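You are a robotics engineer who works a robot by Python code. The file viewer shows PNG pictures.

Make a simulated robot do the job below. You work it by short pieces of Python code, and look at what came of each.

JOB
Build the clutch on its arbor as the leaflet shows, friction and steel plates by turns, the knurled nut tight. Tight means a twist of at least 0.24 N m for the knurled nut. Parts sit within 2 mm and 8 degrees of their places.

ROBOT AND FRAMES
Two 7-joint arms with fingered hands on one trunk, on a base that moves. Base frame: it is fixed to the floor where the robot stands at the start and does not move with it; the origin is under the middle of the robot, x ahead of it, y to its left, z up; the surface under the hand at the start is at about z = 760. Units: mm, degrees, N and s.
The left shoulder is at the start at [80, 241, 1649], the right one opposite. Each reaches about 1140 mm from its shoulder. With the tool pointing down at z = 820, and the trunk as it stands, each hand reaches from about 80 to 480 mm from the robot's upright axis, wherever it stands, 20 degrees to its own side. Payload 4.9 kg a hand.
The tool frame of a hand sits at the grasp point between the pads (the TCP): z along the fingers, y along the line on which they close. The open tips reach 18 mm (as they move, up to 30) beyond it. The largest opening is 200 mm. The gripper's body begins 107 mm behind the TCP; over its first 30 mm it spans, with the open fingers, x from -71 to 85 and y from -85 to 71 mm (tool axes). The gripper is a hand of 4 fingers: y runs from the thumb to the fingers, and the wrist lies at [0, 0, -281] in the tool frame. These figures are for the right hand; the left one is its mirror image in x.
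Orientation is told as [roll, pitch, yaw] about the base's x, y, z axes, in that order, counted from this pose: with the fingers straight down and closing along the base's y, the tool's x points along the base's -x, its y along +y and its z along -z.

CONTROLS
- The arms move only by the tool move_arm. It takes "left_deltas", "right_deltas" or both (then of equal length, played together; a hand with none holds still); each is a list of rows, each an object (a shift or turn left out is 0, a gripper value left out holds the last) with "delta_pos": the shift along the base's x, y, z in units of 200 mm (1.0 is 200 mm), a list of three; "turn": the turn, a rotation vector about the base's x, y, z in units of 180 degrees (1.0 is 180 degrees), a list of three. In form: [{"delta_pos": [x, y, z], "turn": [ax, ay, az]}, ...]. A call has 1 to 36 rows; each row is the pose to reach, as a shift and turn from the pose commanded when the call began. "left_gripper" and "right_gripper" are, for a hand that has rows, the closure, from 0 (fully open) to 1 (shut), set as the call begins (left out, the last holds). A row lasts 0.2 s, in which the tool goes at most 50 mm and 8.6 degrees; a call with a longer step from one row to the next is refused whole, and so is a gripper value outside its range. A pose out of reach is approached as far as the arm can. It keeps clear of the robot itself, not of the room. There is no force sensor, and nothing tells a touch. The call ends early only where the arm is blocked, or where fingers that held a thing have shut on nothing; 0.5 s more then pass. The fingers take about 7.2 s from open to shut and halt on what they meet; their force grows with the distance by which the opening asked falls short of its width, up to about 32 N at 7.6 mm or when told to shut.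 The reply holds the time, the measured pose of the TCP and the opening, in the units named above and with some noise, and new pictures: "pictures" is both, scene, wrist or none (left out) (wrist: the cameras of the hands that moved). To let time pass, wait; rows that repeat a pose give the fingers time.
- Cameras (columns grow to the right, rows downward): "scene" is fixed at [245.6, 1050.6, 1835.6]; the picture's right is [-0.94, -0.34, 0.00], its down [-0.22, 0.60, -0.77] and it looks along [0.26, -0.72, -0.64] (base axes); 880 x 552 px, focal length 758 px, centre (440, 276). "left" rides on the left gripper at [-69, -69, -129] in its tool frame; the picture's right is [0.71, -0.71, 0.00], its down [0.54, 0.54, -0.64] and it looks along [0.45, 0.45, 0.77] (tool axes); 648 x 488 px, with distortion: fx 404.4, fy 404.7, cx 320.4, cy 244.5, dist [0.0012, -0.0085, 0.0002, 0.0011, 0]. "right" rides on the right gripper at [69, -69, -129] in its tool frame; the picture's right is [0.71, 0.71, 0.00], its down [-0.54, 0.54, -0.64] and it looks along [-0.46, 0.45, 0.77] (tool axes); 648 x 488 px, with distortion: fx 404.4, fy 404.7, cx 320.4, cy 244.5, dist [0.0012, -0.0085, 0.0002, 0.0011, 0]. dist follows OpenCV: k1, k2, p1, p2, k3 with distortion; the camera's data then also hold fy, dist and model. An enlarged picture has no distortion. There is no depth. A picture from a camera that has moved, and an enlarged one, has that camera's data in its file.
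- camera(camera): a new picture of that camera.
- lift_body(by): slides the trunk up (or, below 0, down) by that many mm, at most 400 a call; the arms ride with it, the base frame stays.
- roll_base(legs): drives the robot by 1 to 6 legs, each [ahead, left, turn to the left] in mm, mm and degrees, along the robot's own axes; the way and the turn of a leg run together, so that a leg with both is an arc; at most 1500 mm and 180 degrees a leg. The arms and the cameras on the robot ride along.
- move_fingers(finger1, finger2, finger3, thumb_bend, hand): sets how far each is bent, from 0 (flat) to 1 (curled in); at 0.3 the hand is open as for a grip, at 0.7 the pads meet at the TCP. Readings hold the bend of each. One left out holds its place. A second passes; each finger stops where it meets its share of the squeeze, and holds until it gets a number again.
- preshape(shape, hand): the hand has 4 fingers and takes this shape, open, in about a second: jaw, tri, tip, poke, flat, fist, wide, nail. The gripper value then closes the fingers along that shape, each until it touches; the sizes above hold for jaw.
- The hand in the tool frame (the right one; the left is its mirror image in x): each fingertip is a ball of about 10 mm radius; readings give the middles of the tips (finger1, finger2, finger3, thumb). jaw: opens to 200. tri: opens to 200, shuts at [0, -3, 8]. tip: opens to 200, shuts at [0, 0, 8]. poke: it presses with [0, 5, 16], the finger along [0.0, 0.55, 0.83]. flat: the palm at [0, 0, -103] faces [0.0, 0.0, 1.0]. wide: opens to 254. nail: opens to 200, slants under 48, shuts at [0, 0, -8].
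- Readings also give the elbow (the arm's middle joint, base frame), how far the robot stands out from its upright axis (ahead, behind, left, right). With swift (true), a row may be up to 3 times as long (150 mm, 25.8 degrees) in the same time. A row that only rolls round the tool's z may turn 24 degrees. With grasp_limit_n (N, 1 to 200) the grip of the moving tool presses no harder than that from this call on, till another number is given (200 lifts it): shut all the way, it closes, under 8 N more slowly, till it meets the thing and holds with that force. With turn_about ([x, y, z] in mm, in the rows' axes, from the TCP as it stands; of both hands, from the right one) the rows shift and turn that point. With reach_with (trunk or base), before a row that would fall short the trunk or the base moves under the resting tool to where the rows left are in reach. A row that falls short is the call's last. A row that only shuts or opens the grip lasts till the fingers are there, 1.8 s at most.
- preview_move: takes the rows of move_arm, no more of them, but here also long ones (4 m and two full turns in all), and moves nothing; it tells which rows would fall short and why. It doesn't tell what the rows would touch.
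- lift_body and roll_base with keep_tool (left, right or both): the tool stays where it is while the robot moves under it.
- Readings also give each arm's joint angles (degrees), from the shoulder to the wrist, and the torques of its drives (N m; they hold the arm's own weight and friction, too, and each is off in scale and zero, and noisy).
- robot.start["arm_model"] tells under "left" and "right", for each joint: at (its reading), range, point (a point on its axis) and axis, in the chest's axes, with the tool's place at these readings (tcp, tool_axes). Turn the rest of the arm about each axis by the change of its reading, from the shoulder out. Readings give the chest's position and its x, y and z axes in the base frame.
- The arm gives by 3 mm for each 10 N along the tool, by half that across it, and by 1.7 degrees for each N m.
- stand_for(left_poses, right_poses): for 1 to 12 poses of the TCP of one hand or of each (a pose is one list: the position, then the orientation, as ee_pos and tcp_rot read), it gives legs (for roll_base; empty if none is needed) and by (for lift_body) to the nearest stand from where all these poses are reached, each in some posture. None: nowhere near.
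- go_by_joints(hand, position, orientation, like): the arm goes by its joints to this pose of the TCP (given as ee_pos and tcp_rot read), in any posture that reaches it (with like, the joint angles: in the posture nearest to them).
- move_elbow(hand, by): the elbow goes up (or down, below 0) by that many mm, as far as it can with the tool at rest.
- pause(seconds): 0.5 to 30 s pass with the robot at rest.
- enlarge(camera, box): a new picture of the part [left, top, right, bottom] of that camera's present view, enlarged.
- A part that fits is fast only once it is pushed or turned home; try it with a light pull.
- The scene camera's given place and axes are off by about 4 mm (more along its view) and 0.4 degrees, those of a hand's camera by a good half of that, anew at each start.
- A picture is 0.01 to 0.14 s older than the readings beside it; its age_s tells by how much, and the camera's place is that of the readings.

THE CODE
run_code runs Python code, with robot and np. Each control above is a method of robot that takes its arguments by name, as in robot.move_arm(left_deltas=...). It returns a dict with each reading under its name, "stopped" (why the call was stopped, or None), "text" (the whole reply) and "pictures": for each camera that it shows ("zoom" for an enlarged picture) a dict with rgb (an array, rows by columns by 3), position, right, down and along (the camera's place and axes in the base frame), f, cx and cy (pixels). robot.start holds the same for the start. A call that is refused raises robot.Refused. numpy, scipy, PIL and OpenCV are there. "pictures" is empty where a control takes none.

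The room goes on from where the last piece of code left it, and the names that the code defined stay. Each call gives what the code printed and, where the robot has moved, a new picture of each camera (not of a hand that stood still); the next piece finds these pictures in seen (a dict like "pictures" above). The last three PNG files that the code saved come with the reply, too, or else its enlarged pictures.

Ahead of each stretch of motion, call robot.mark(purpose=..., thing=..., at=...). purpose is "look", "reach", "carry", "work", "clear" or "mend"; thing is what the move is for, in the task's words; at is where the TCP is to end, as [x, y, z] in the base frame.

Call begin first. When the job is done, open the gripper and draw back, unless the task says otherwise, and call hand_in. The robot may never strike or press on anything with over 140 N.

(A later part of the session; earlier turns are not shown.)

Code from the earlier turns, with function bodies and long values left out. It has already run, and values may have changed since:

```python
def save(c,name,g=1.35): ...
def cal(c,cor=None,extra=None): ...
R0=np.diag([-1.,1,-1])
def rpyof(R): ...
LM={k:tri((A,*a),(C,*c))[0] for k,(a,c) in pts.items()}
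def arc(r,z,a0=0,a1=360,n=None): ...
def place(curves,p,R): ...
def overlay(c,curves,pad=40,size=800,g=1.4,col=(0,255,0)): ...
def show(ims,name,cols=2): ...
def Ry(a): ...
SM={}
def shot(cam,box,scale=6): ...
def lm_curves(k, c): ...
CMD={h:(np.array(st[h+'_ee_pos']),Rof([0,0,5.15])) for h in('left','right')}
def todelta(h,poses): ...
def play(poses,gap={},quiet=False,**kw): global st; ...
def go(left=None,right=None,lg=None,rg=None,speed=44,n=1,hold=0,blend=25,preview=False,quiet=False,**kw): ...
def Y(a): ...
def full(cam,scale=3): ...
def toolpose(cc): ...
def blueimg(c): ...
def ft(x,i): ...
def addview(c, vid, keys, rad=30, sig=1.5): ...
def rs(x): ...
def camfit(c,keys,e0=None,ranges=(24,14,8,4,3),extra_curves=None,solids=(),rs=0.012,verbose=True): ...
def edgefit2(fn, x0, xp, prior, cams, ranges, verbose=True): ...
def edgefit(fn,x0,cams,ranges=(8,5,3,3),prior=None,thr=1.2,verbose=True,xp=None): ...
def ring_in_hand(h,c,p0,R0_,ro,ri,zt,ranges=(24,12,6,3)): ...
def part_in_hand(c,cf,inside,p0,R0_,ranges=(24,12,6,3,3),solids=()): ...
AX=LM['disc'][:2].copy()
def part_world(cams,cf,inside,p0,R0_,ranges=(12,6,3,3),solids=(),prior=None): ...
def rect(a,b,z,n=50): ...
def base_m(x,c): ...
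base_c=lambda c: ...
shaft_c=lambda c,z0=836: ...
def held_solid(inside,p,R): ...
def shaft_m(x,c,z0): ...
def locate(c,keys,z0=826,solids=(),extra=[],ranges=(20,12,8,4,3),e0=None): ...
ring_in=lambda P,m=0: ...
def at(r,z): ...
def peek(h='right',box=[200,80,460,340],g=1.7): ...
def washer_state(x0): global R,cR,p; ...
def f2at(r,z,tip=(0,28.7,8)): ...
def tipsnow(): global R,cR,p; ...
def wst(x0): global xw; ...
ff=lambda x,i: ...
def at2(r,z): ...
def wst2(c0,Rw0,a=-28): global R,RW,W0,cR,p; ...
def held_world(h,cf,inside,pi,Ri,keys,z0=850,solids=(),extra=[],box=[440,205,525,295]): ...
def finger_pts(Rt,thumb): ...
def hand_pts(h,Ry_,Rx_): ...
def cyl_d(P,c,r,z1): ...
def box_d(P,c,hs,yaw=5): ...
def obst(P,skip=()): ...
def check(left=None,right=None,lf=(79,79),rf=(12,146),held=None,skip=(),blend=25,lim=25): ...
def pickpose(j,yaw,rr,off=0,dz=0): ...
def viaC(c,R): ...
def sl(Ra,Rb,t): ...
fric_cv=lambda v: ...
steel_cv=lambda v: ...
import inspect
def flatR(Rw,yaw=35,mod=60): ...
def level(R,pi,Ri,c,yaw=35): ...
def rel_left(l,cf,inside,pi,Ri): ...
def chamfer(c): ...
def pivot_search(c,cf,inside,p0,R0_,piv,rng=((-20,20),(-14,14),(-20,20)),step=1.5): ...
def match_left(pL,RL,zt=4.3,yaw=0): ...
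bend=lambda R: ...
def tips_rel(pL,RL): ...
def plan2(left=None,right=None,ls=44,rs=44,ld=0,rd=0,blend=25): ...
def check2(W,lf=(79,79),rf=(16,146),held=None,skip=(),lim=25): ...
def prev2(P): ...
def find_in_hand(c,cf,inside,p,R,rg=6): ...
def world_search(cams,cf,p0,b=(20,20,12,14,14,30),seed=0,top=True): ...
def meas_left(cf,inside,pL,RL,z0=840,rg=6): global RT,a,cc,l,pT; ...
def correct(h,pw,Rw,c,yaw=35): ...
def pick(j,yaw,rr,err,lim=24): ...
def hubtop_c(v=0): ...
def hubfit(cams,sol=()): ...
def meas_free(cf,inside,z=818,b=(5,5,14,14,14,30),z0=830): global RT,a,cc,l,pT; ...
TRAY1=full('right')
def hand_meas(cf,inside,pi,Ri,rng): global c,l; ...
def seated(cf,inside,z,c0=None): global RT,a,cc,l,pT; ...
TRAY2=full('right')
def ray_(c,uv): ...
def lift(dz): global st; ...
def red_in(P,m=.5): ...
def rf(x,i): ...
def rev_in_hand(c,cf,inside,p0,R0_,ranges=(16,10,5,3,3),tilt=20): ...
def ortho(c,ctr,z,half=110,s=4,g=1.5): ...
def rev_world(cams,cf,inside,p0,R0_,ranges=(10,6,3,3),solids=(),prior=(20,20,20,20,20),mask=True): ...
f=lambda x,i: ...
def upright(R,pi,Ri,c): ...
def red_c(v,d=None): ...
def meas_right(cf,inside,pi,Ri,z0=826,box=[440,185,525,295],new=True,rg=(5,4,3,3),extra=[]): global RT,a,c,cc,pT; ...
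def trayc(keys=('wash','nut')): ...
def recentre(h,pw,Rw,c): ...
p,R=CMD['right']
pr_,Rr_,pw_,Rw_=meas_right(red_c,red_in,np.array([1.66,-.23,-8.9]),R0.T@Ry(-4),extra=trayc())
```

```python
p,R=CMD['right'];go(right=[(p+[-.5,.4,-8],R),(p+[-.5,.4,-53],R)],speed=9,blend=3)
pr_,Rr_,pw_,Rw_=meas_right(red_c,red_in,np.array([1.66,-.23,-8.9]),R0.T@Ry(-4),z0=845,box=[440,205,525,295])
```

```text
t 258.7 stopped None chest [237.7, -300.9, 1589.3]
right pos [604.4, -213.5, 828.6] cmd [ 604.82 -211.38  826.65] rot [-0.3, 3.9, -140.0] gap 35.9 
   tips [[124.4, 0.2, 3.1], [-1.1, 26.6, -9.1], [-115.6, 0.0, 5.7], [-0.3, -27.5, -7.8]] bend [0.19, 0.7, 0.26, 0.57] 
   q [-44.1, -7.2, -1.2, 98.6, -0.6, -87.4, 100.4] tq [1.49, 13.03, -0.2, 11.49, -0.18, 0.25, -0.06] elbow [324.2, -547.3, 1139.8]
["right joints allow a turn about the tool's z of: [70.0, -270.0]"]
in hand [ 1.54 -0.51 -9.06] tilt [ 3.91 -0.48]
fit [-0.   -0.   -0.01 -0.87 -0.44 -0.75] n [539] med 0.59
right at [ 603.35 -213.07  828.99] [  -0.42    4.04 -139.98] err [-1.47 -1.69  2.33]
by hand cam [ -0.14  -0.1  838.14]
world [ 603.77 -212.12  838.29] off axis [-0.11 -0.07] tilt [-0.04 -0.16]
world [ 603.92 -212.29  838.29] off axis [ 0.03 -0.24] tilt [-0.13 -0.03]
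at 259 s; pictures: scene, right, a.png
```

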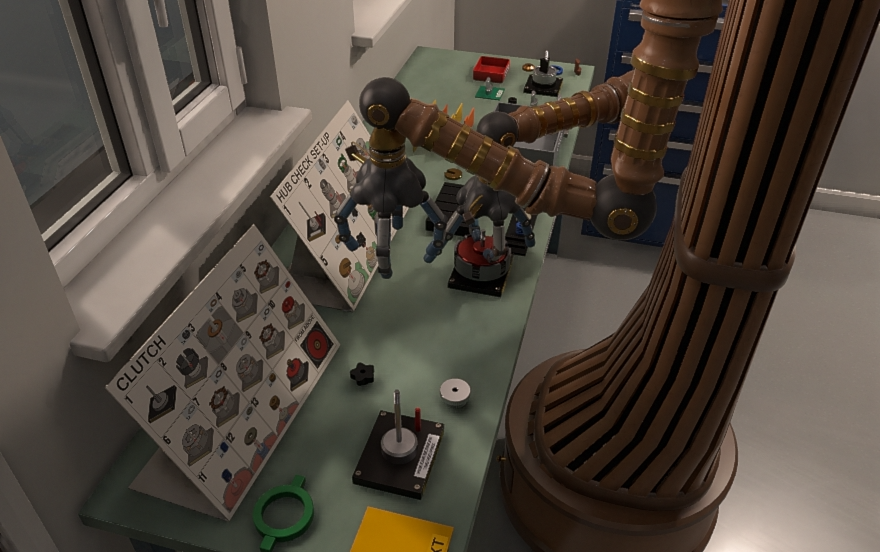

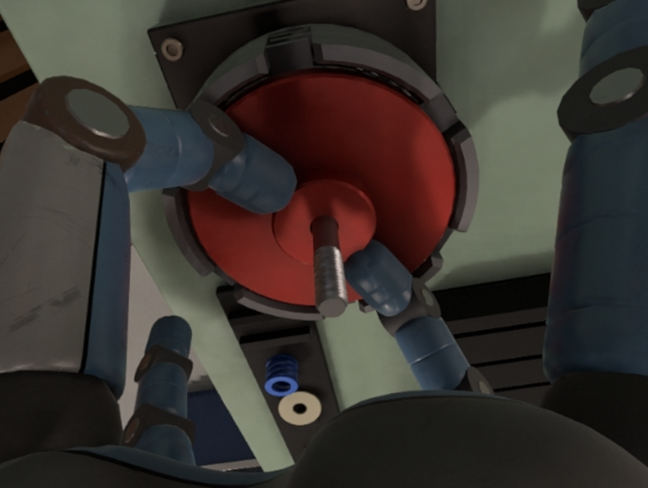

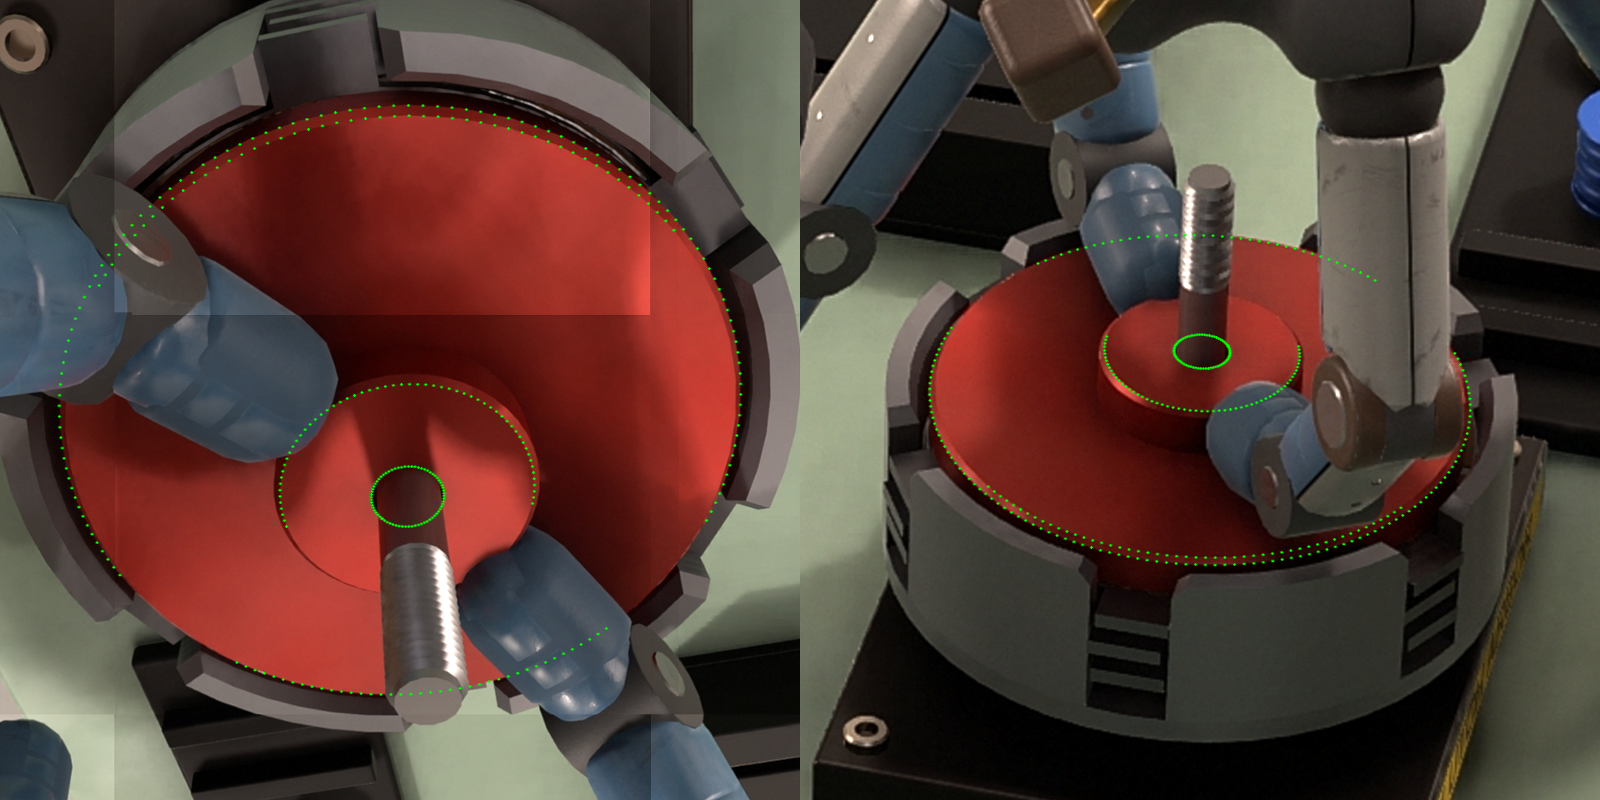

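```python
robot.mark(purpose='clear',thing='pressure plate',at=[float(AX[0]),float(AX[1]),895])
go(right=[CMD['right']],rg=47)
SPR=LM['spr'].copy();p,R=CMD['right']
wr=[((p[0],p[1],897),Y(-136)),((585,-290,905),Y(-100)),((*SPR[:2],870),Y(-58)),((*SPR[:2],812),Y(-55))]
P=plan2(right=wr,rs=42);check2(P,lf=(72,72),rf=(34,146),lim=40);print(robot.preview_move(right_deltas=todelta('right',P['right']))['text'])
show([ortho(cal(q),(565,-410),z,half=50,s=9,g=2.2) for q,z in((TRAY1,778),(TRAY2,778))],'a.png');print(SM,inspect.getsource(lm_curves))
```

```text
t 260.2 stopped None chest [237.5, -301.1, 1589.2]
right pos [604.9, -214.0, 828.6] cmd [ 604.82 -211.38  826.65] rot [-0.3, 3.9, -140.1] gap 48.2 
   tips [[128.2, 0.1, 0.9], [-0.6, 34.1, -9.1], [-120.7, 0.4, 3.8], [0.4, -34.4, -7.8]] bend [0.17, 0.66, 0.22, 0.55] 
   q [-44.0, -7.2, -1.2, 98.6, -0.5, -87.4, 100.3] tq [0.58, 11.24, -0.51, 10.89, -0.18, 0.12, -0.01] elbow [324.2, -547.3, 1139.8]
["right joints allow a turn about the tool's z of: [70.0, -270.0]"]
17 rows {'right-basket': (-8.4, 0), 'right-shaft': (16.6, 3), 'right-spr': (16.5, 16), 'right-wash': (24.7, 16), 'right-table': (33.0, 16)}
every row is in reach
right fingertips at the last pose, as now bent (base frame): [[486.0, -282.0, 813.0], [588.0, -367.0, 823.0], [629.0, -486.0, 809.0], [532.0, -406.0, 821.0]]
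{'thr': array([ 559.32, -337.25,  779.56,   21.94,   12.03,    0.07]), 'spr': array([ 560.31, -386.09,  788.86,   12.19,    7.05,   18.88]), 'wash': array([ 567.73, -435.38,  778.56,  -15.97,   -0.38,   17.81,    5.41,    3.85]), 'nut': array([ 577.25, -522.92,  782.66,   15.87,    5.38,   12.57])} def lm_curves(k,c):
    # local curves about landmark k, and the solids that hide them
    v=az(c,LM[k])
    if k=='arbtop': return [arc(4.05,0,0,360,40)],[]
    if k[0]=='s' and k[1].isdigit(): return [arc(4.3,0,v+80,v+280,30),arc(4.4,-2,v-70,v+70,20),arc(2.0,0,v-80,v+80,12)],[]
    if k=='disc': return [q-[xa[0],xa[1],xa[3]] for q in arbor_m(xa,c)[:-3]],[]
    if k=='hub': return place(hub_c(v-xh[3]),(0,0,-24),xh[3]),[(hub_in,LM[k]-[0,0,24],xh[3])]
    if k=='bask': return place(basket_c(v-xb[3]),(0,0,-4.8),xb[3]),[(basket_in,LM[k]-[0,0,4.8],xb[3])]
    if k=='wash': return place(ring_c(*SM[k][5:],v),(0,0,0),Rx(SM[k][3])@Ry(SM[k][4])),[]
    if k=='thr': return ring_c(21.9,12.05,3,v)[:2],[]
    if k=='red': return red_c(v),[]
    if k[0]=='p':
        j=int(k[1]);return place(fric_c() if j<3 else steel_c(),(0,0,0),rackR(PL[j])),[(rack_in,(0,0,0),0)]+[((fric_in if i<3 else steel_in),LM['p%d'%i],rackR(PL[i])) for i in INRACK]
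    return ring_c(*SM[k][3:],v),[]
at 260 s; pictures: scene, right, a.png
```

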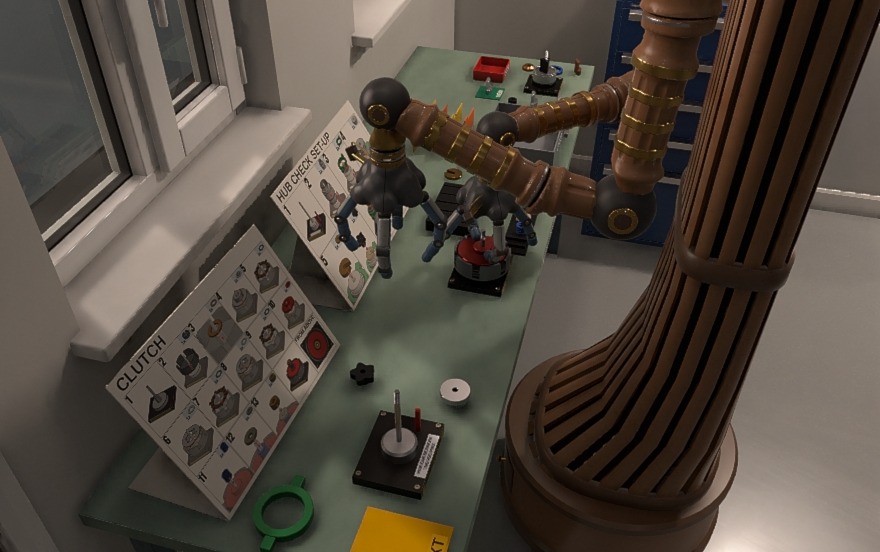

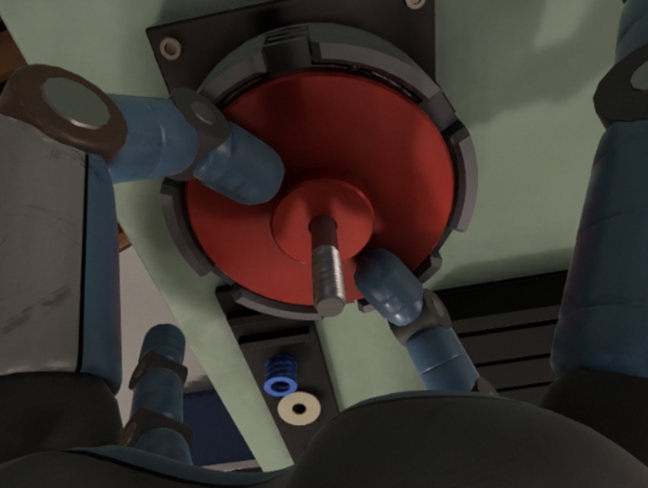

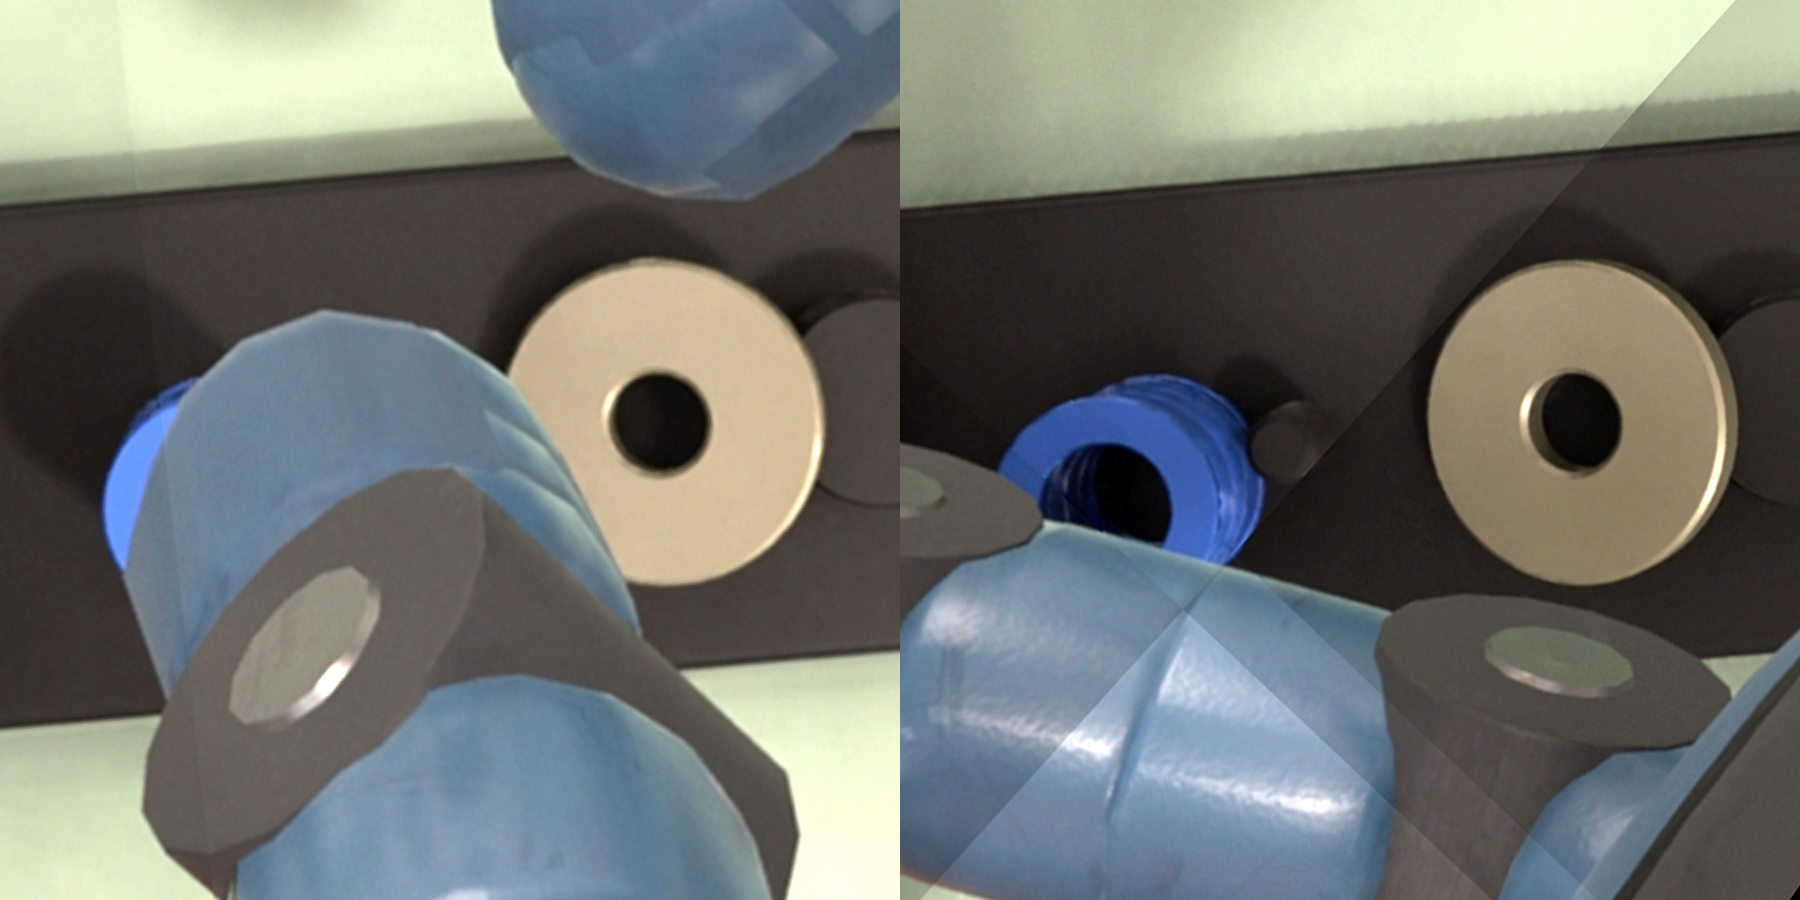

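```python
import inspect
for p,R in P['right']: print(p,rpyof(R))
robot.mark(purpose='reach',thing='spring',at=[SPR[0],SPR[1],775])
play(P)
c=full('right');a=shot('scene',[500,150,600,230]);save(c,'c.png');save(a,'a.png')
```

```text
[ 604.82 -211.38  837.83] [  -0.48    3.21 -139.38]
[ 604.82 -211.39  858.84] [  -0.29    2.07 -138.18]
[ 604.62 -212.2   887.6 ] [  -0.06    0.52 -136.17]
[ 601.73 -223.64  898.23] [  -0.      0.   -130.39]
[ 597.78 -239.32  899.84] [   0.      0.   -123.21]
[ 593.82 -255.01  901.44] [   0.      0.   -116.02]
[ 589.87 -270.7   903.04] [   0.      0.   -108.84]
[ 585.9  -286.41  904.34] [   0.      0.   -101.65]
[ 581.77 -302.57  900.39] [  0.     0.   -94.47]
[ 577.58 -318.9   894.4 ] [  0.     0.   -87.29]
[ 573.38 -335.23  888.42] [  0.    0.  -80.1]
[ 569.18 -351.57  882.43] [  0.     0.   -72.92]
[ 564.99 -367.9   876.44] [  0.     0.   -65.73]
[ 561.27 -382.38  868.25] [  0.     0.   -59.21]
[ 560.48 -385.44  844.11] [  0.     0.   -56.68]
[ 560.47 -385.47  823.18] [  0.     0.   -55.58]
[ 560.47 -385.47  812.  ] [  0.   0. -55.]
t 264.8 stopped None chest [236.9, -302.7, 1589.3]
right pos [559.5, -387.4, 811.6] cmd [ 560.47 -385.47  812.  ] rot [0.3, 0.2, -55.0] gap 47.5 
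   tips [[144.3, 0.1, -10.4], [-0.6, 34.0, -8.1], [-146.2, 0.3, -13.0], [0.4, -34.4, -7.8]] bend [0.0, 0.65, 0.0, 0.55] 
   q [-56.4, -25.5, 16.4, 109.5, 7.0, -84.7, 11.1] tq [0.13, 1.01, 0.83, 12.22, -0.15, -0.03, 0.05] elbow [270.6, -681.2, 1167.7]
["right joints allow a turn about the tool's z of: [190.0, -210.0]"]
at 265 s; pictures: scene, right, c.png, a.png
```

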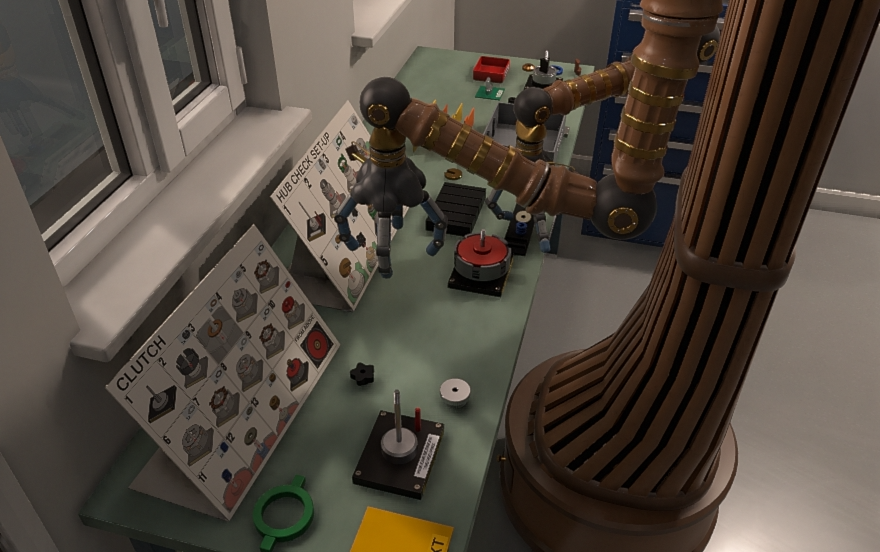

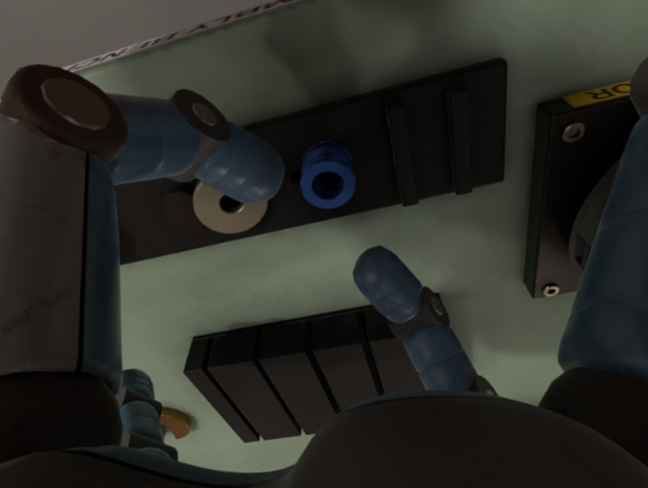

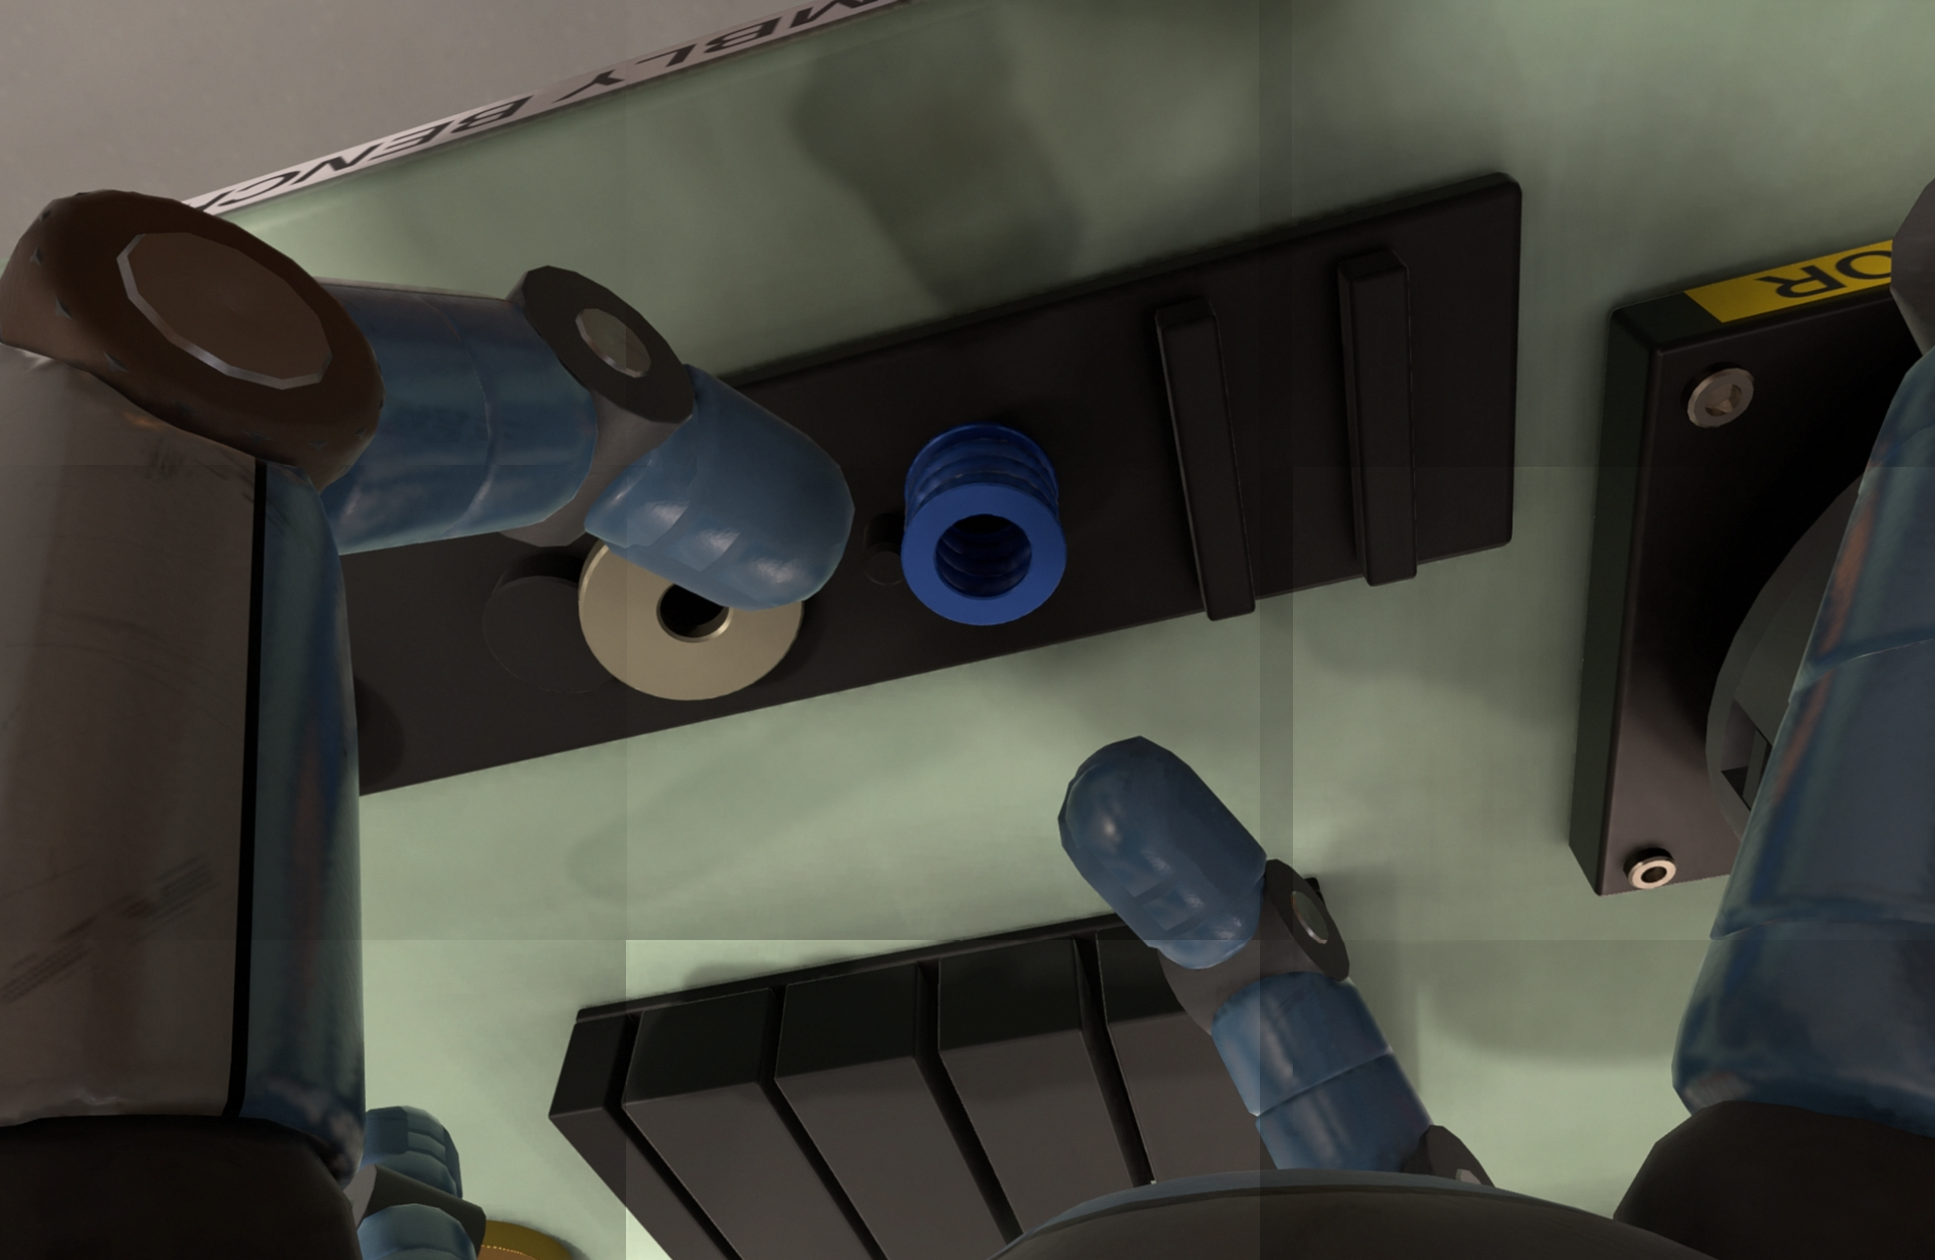

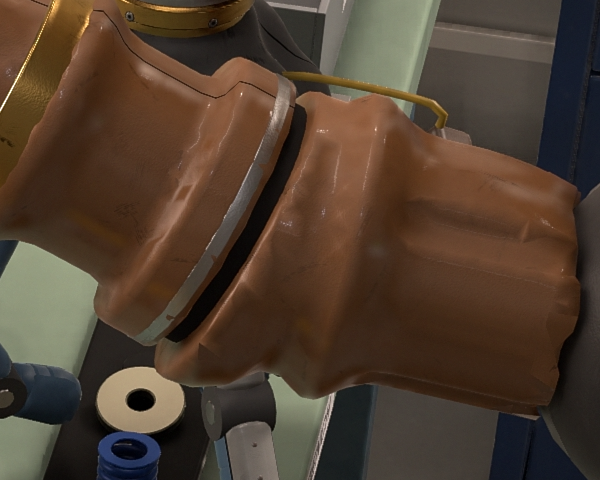

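```python
print(SM)
def spr_c(v): return [arc(12.19,0,0,360,80),arc(7.05,0,0,360,50)]
p,R=CMD['right']
pi0=R.T@(np.array([*SPR[:2],788.8])-p)
pi,Ri,im=rev_in_hand(c,spr_c,None,pi0,R.T,ranges=(20,12,6,3,3),tilt=.3)
print(R@pi, p+R@pi)
cc=cal(c);pT,RT=toolpose(cc);print(pT,rpyof(RT),pT+RT@pi)
a=shot('scene',[480,185,565,265])
show([im,overlay(cal(a),place(spr_c(0),np.array([*SPR[:2],788.8]),np.eye(3)),pad=200,size=900)],'a.png')
```

```text
{'thr': array([ 559.32, -337.25,  779.56,   21.94,   12.03,    0.07]), 'spr': array([ 560.31, -386.09,  788.86,   12.19,    7.05,   18.88]), 'wash': array([ 567.73, -435.38,  778.56,  -15.97,   -0.38,   17.81,    5.41,    3.85]), 'nut': array([ 577.25, -522.92,  782.66,   15.87,    5.38,   12.57])}
in hand [ 2.45  1.36 22.02] tilt [0.04 0.01]
[ -0.29   2.79 -22.02] [ 560.19 -382.68  789.98]
[ 560.1  -387.55  810.66] [  0.19   0.14 -54.96] [ 559.83 -384.67  788.65]
at 265 s; pictures: a.png
```

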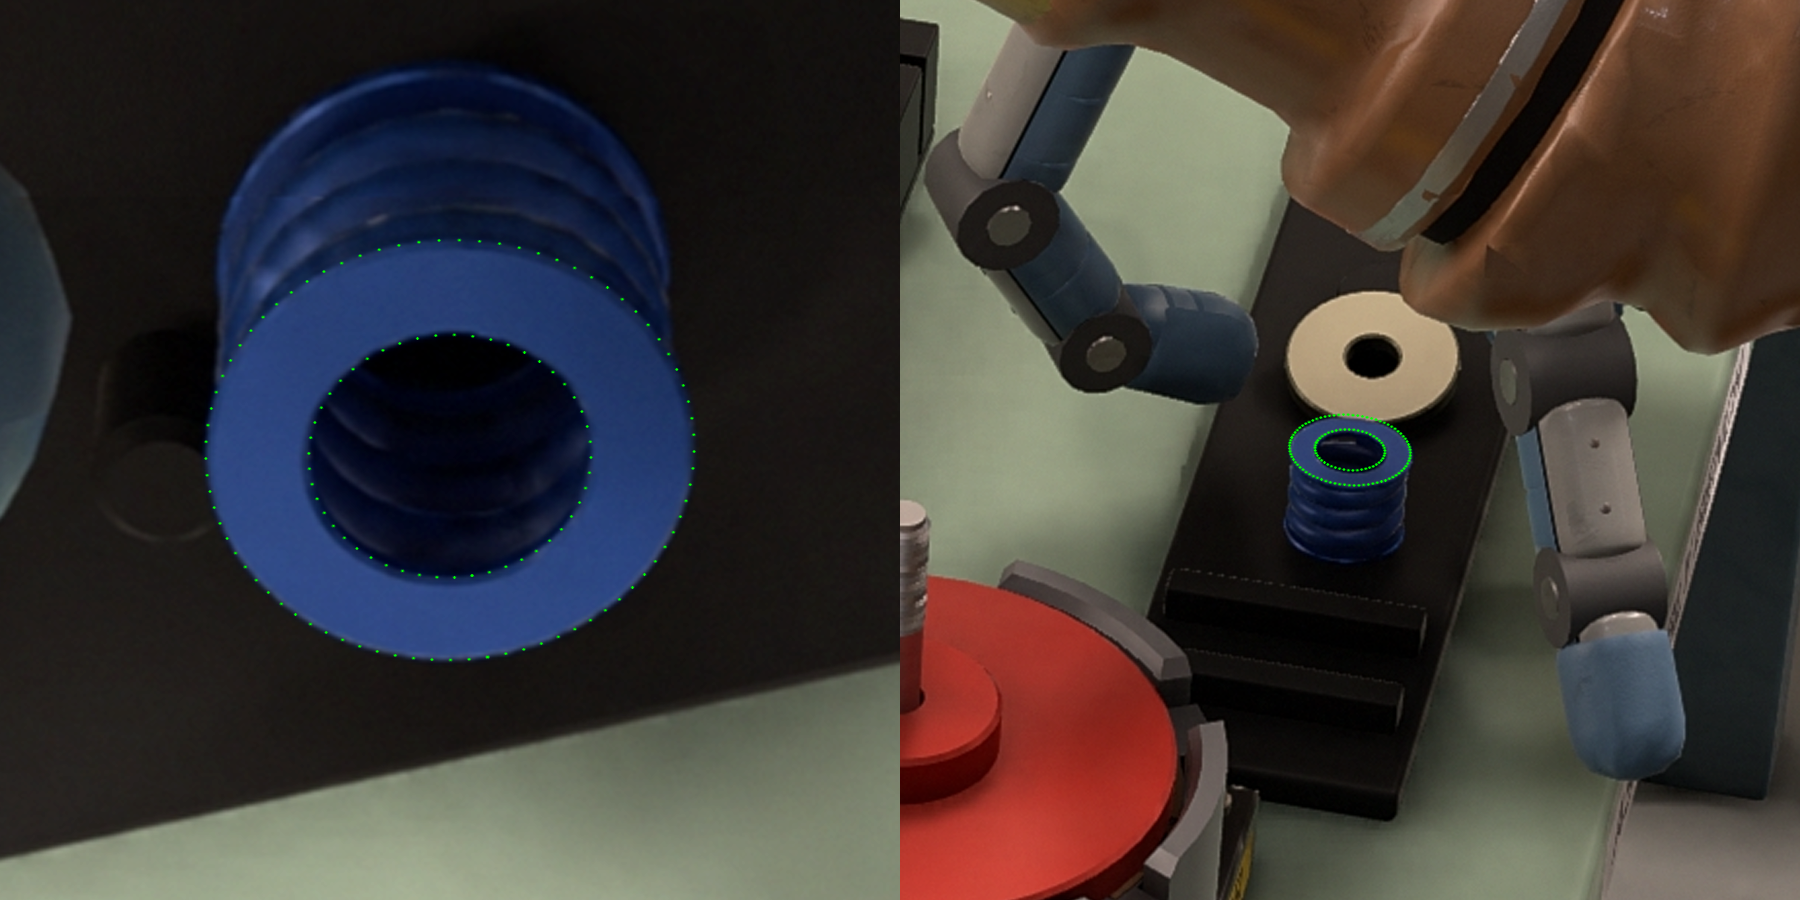

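```python
go(right=[((560.2,-383.4,776),Y(-55))],rg=36,speed=12)
c=full('right')
p,R=CMD['right']
pi,Ri,im=rev_in_hand(c,spr_c,None,[0,0,-14],R.T,ranges=(20,12,6,3,3),tilt=.3)
show([im],'a.png')
```

```text
t 266.2 stopped None chest [236.9, -302.6, 1589.3]
right pos [559.1, -386.2, 777.8] cmd [ 560.2 -383.4  776. ] rot [0.3, 0.2, -55.0] gap 35.9 
   tips [[143.5, 0.0, -11.6], [0.1, 28.3, -7.8], [-146.2, 0.3, -13.0], [0.1, -27.7, -7.5]] bend [0.0, 0.68, 0.0, 0.58] 
   q [-56.2, -24.4, 15.8, 104.2, 6.5, -80.3, 10.8] tq [0.88, 1.14, 0.69, 12.31, -0.14, 0.11, 0.0] elbow [273.9, -671.5, 1168.4]
["right joints allow a turn about the tool's z of: [180.0, -210.0]"]
in hand [  0.87   1.66 -11.09] tilt [0.11 0.06]
at 266 s; pictures: scene, right, a.png
```

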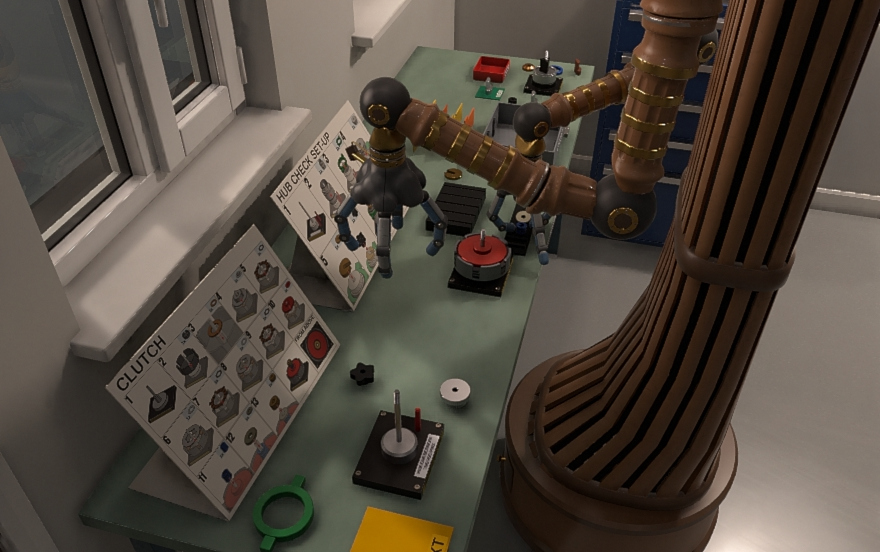

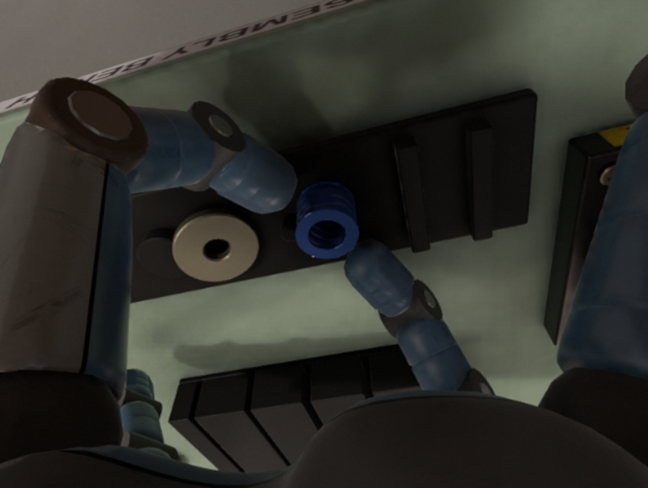

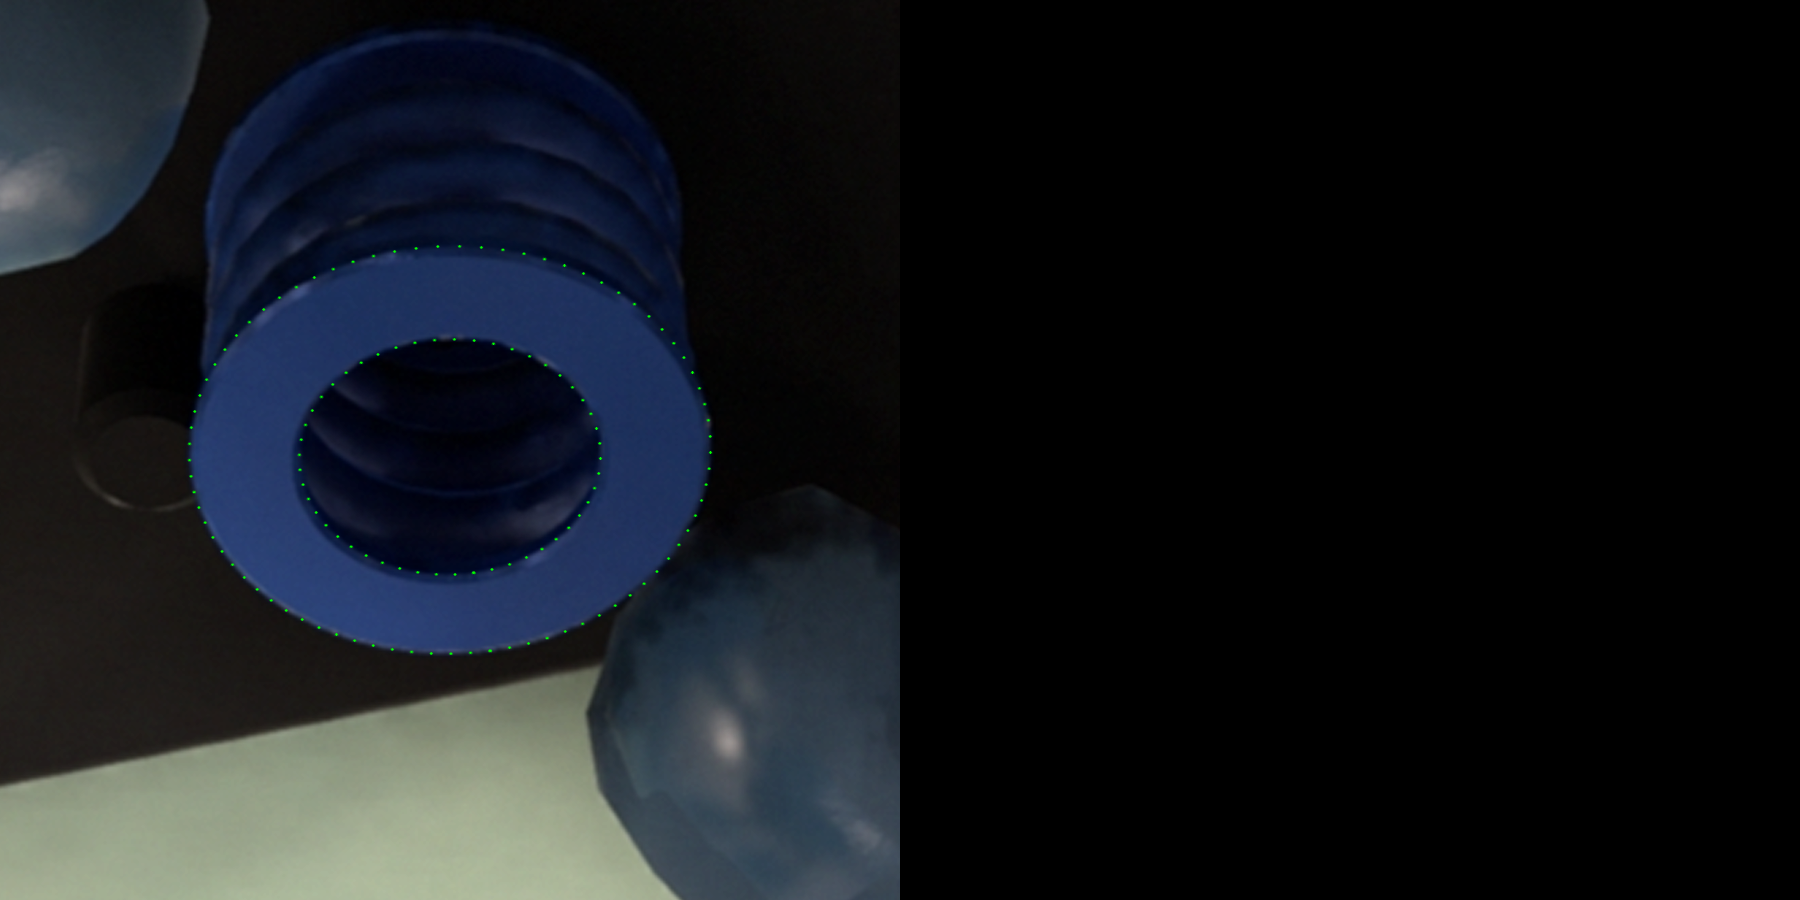

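```python
p,R=CMD['right']
go(right=[(p+R@np.array([0.9,1.3,3.0]),R)],rg=0,n=1,hold=6,grasp_limit_n=6)
c=full('right')
pi,Ri,im=rev_in_hand(c,spr_c,None,[0,0,-14],R.T,ranges=(20,12,6,3,3),tilt=10)
save(im,'a.png') if False else show([im],'a.png')
```

```text
t 268.1 stopped None chest [236.9, -302.6, 1589.3]
right pos [560.5, -383.7, 775.5] cmd [ 560.75 -381.92  773.  ] rot [0.3, 0.2, -55.0] gap 18.9 
   tips [[127.2, -1.2, 1.2], [-0.8, 18.4, -7.4], [-124.4, -0.6, 1.1], [-0.3, -18.2, -8.2]] bend [0.18, 0.72, 0.2, 0.61] 
   q [-56.2, -24.1, 15.7, 103.6, 6.4, -80.1, 10.9] tq [0.65, 1.95, 0.97, 11.54, -0.21, 0.02, 0.0] elbow [275.5, -671.8, 1162.9]
["right joints allow a turn about the tool's z of: [180.0, -210.0]"]
in hand [ -1.28   0.27 -13.9 ] tilt [ 0.3  -0.34]
at 268 s; pictures: scene, right, a.png
```

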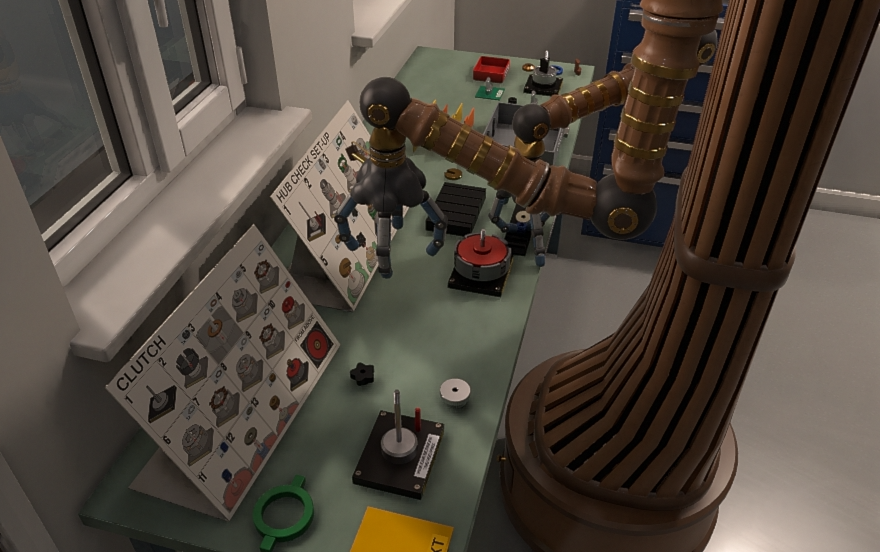

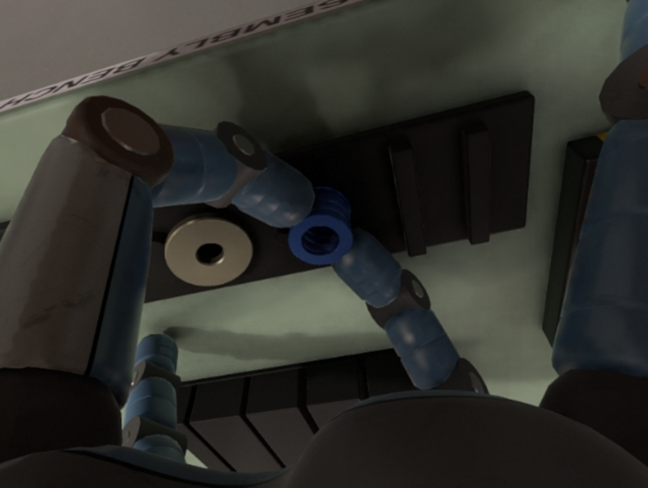

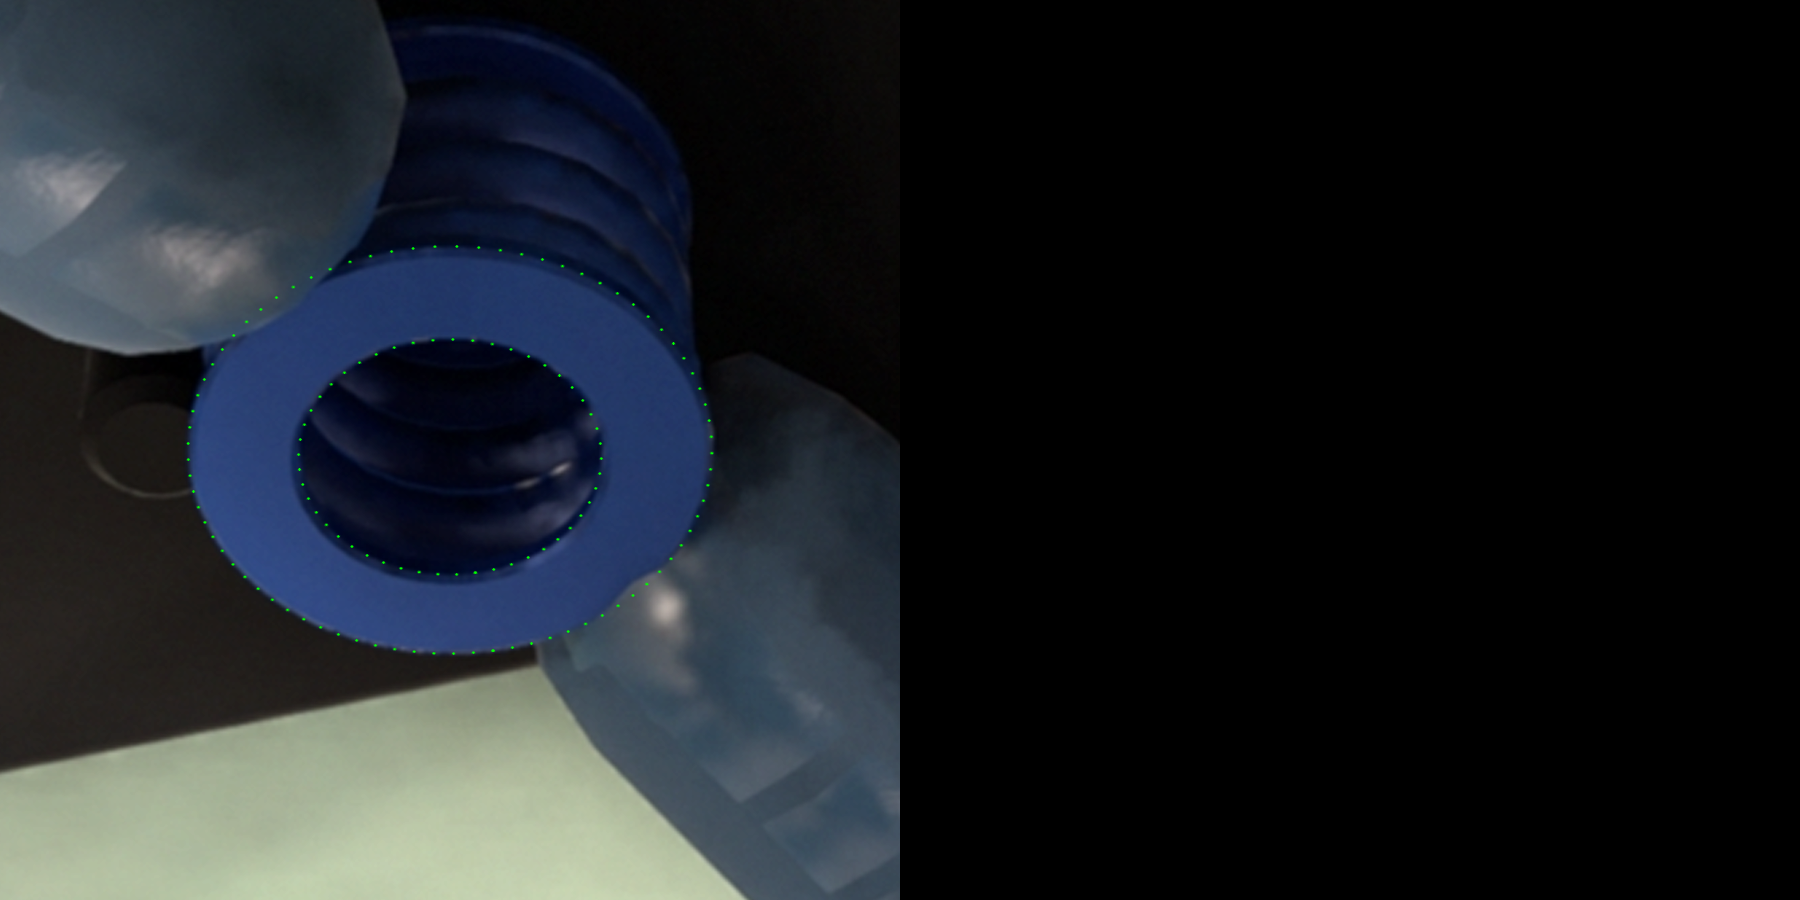

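```python
robot.mark(purpose='carry',thing='spring',at=[AX[0],AX[1],844])
p,R=CMD['right']
tg=np.array([*AX,880.7+20+5])-R@pi+[1,1.8,-1.5]
X=[(p+[0,0,8],R),(p+[0,0,18],R)]
sv=CMD['right'];CMD['right']=X[-1]
P=plan2(right=[(p+[0,0,60],R),((585,-300,903),R),(tg+[0,-5,10],R),(tg,R)],rs=40);CMD['right']=sv
P['right']=X+P['right']
print(np.array([q[0] for q in P['right']]));check2(P,rf=(20,122))
play(P)
c=full('right');a=shot('scene',[440,185,525,295])
def spr_c(v): return [arc(12.19,0,0,360,80),arc(7.3,0,0,360,50),arc(12.19,-19.6,v-55,v+55,30)]
pi,Ri,im=rev_in_hand(c,spr_c,None,pi,Ri,ranges=(20,12,6,3,3),tilt=10)
show([im,a['rgb']],'a.png')
```

```text
[[ 560.75 -381.92  781.  ]
 [ 560.75 -381.92  791.  ]
 [ 560.77 -381.86  806.31]
 [ 562.78 -375.05  836.6 ]
 [ 570.7  -348.29  861.74]
 [ 579.12 -319.83  885.99]
 [ 587.5  -288.41  901.84]
 [ 595.77 -251.26  901.46]
 [ 602.36 -220.07  897.73]
 [ 603.93 -209.36  890.3 ]]
10 rows {'right-table': (2.0, 0), 'right-spr': (-4.3, 0), 'right-wash': (18.8, 0), 'right-shaft': (3.5, 8)}
t 271.2 stopped None chest [237.4, -300.3, 1589.1]
right pos [601.5, -207.8, 894.8] cmd [ 603.93 -209.36  890.3 ] rot [0.2, 0.2, -55.0] gap 19.2 
   tips [[115.5, 0.4, 7.1], [0.0, 20.5, -7.8], [-114.3, -0.4, 7.1], [-0.3, -18.2, -8.2]] bend [0.26, 0.72, 0.26, 0.61] 
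   q [-58.4, -4.8, 11.6, 105.3, 0.9, -100.3, 17.1] tq [0.97, 13.59, -0.31, 12.6, -0.07, 0.01, -0.02] elbow [345.3, -537.6, 1140.3]
["right joints allow a turn about the tool's z of: [150.0, -190.0]"]
in hand [ -1.81   1.33 -12.86] tilt [-1.09  1.15]
Traceback (most recent call last):
  File "code173", line 13, in <module>
    show([im,a['rgb']],'a.png')
    ~~~~^^^^^^^^^^^^^^^^^^^^^^^
  File "code8", line 56, in show
    Image.fromarray(np.vstack([np.hstack(ims[i:i+cols]) for i in range(0,len(ims),cols)])).save(name)
                               ~~~~~~~~~^^^^^^^^^^^^^^^
ValueError: all the input array dimensions except for the concatenation axis must match exactly, but along dimension 0, the array at index 0 has size 900 and the array at index 1 has size 660
at 271 s; pictures: scene, right, 2381_zoom.png, 2383_zoom.png, 2384_zoom.png
```

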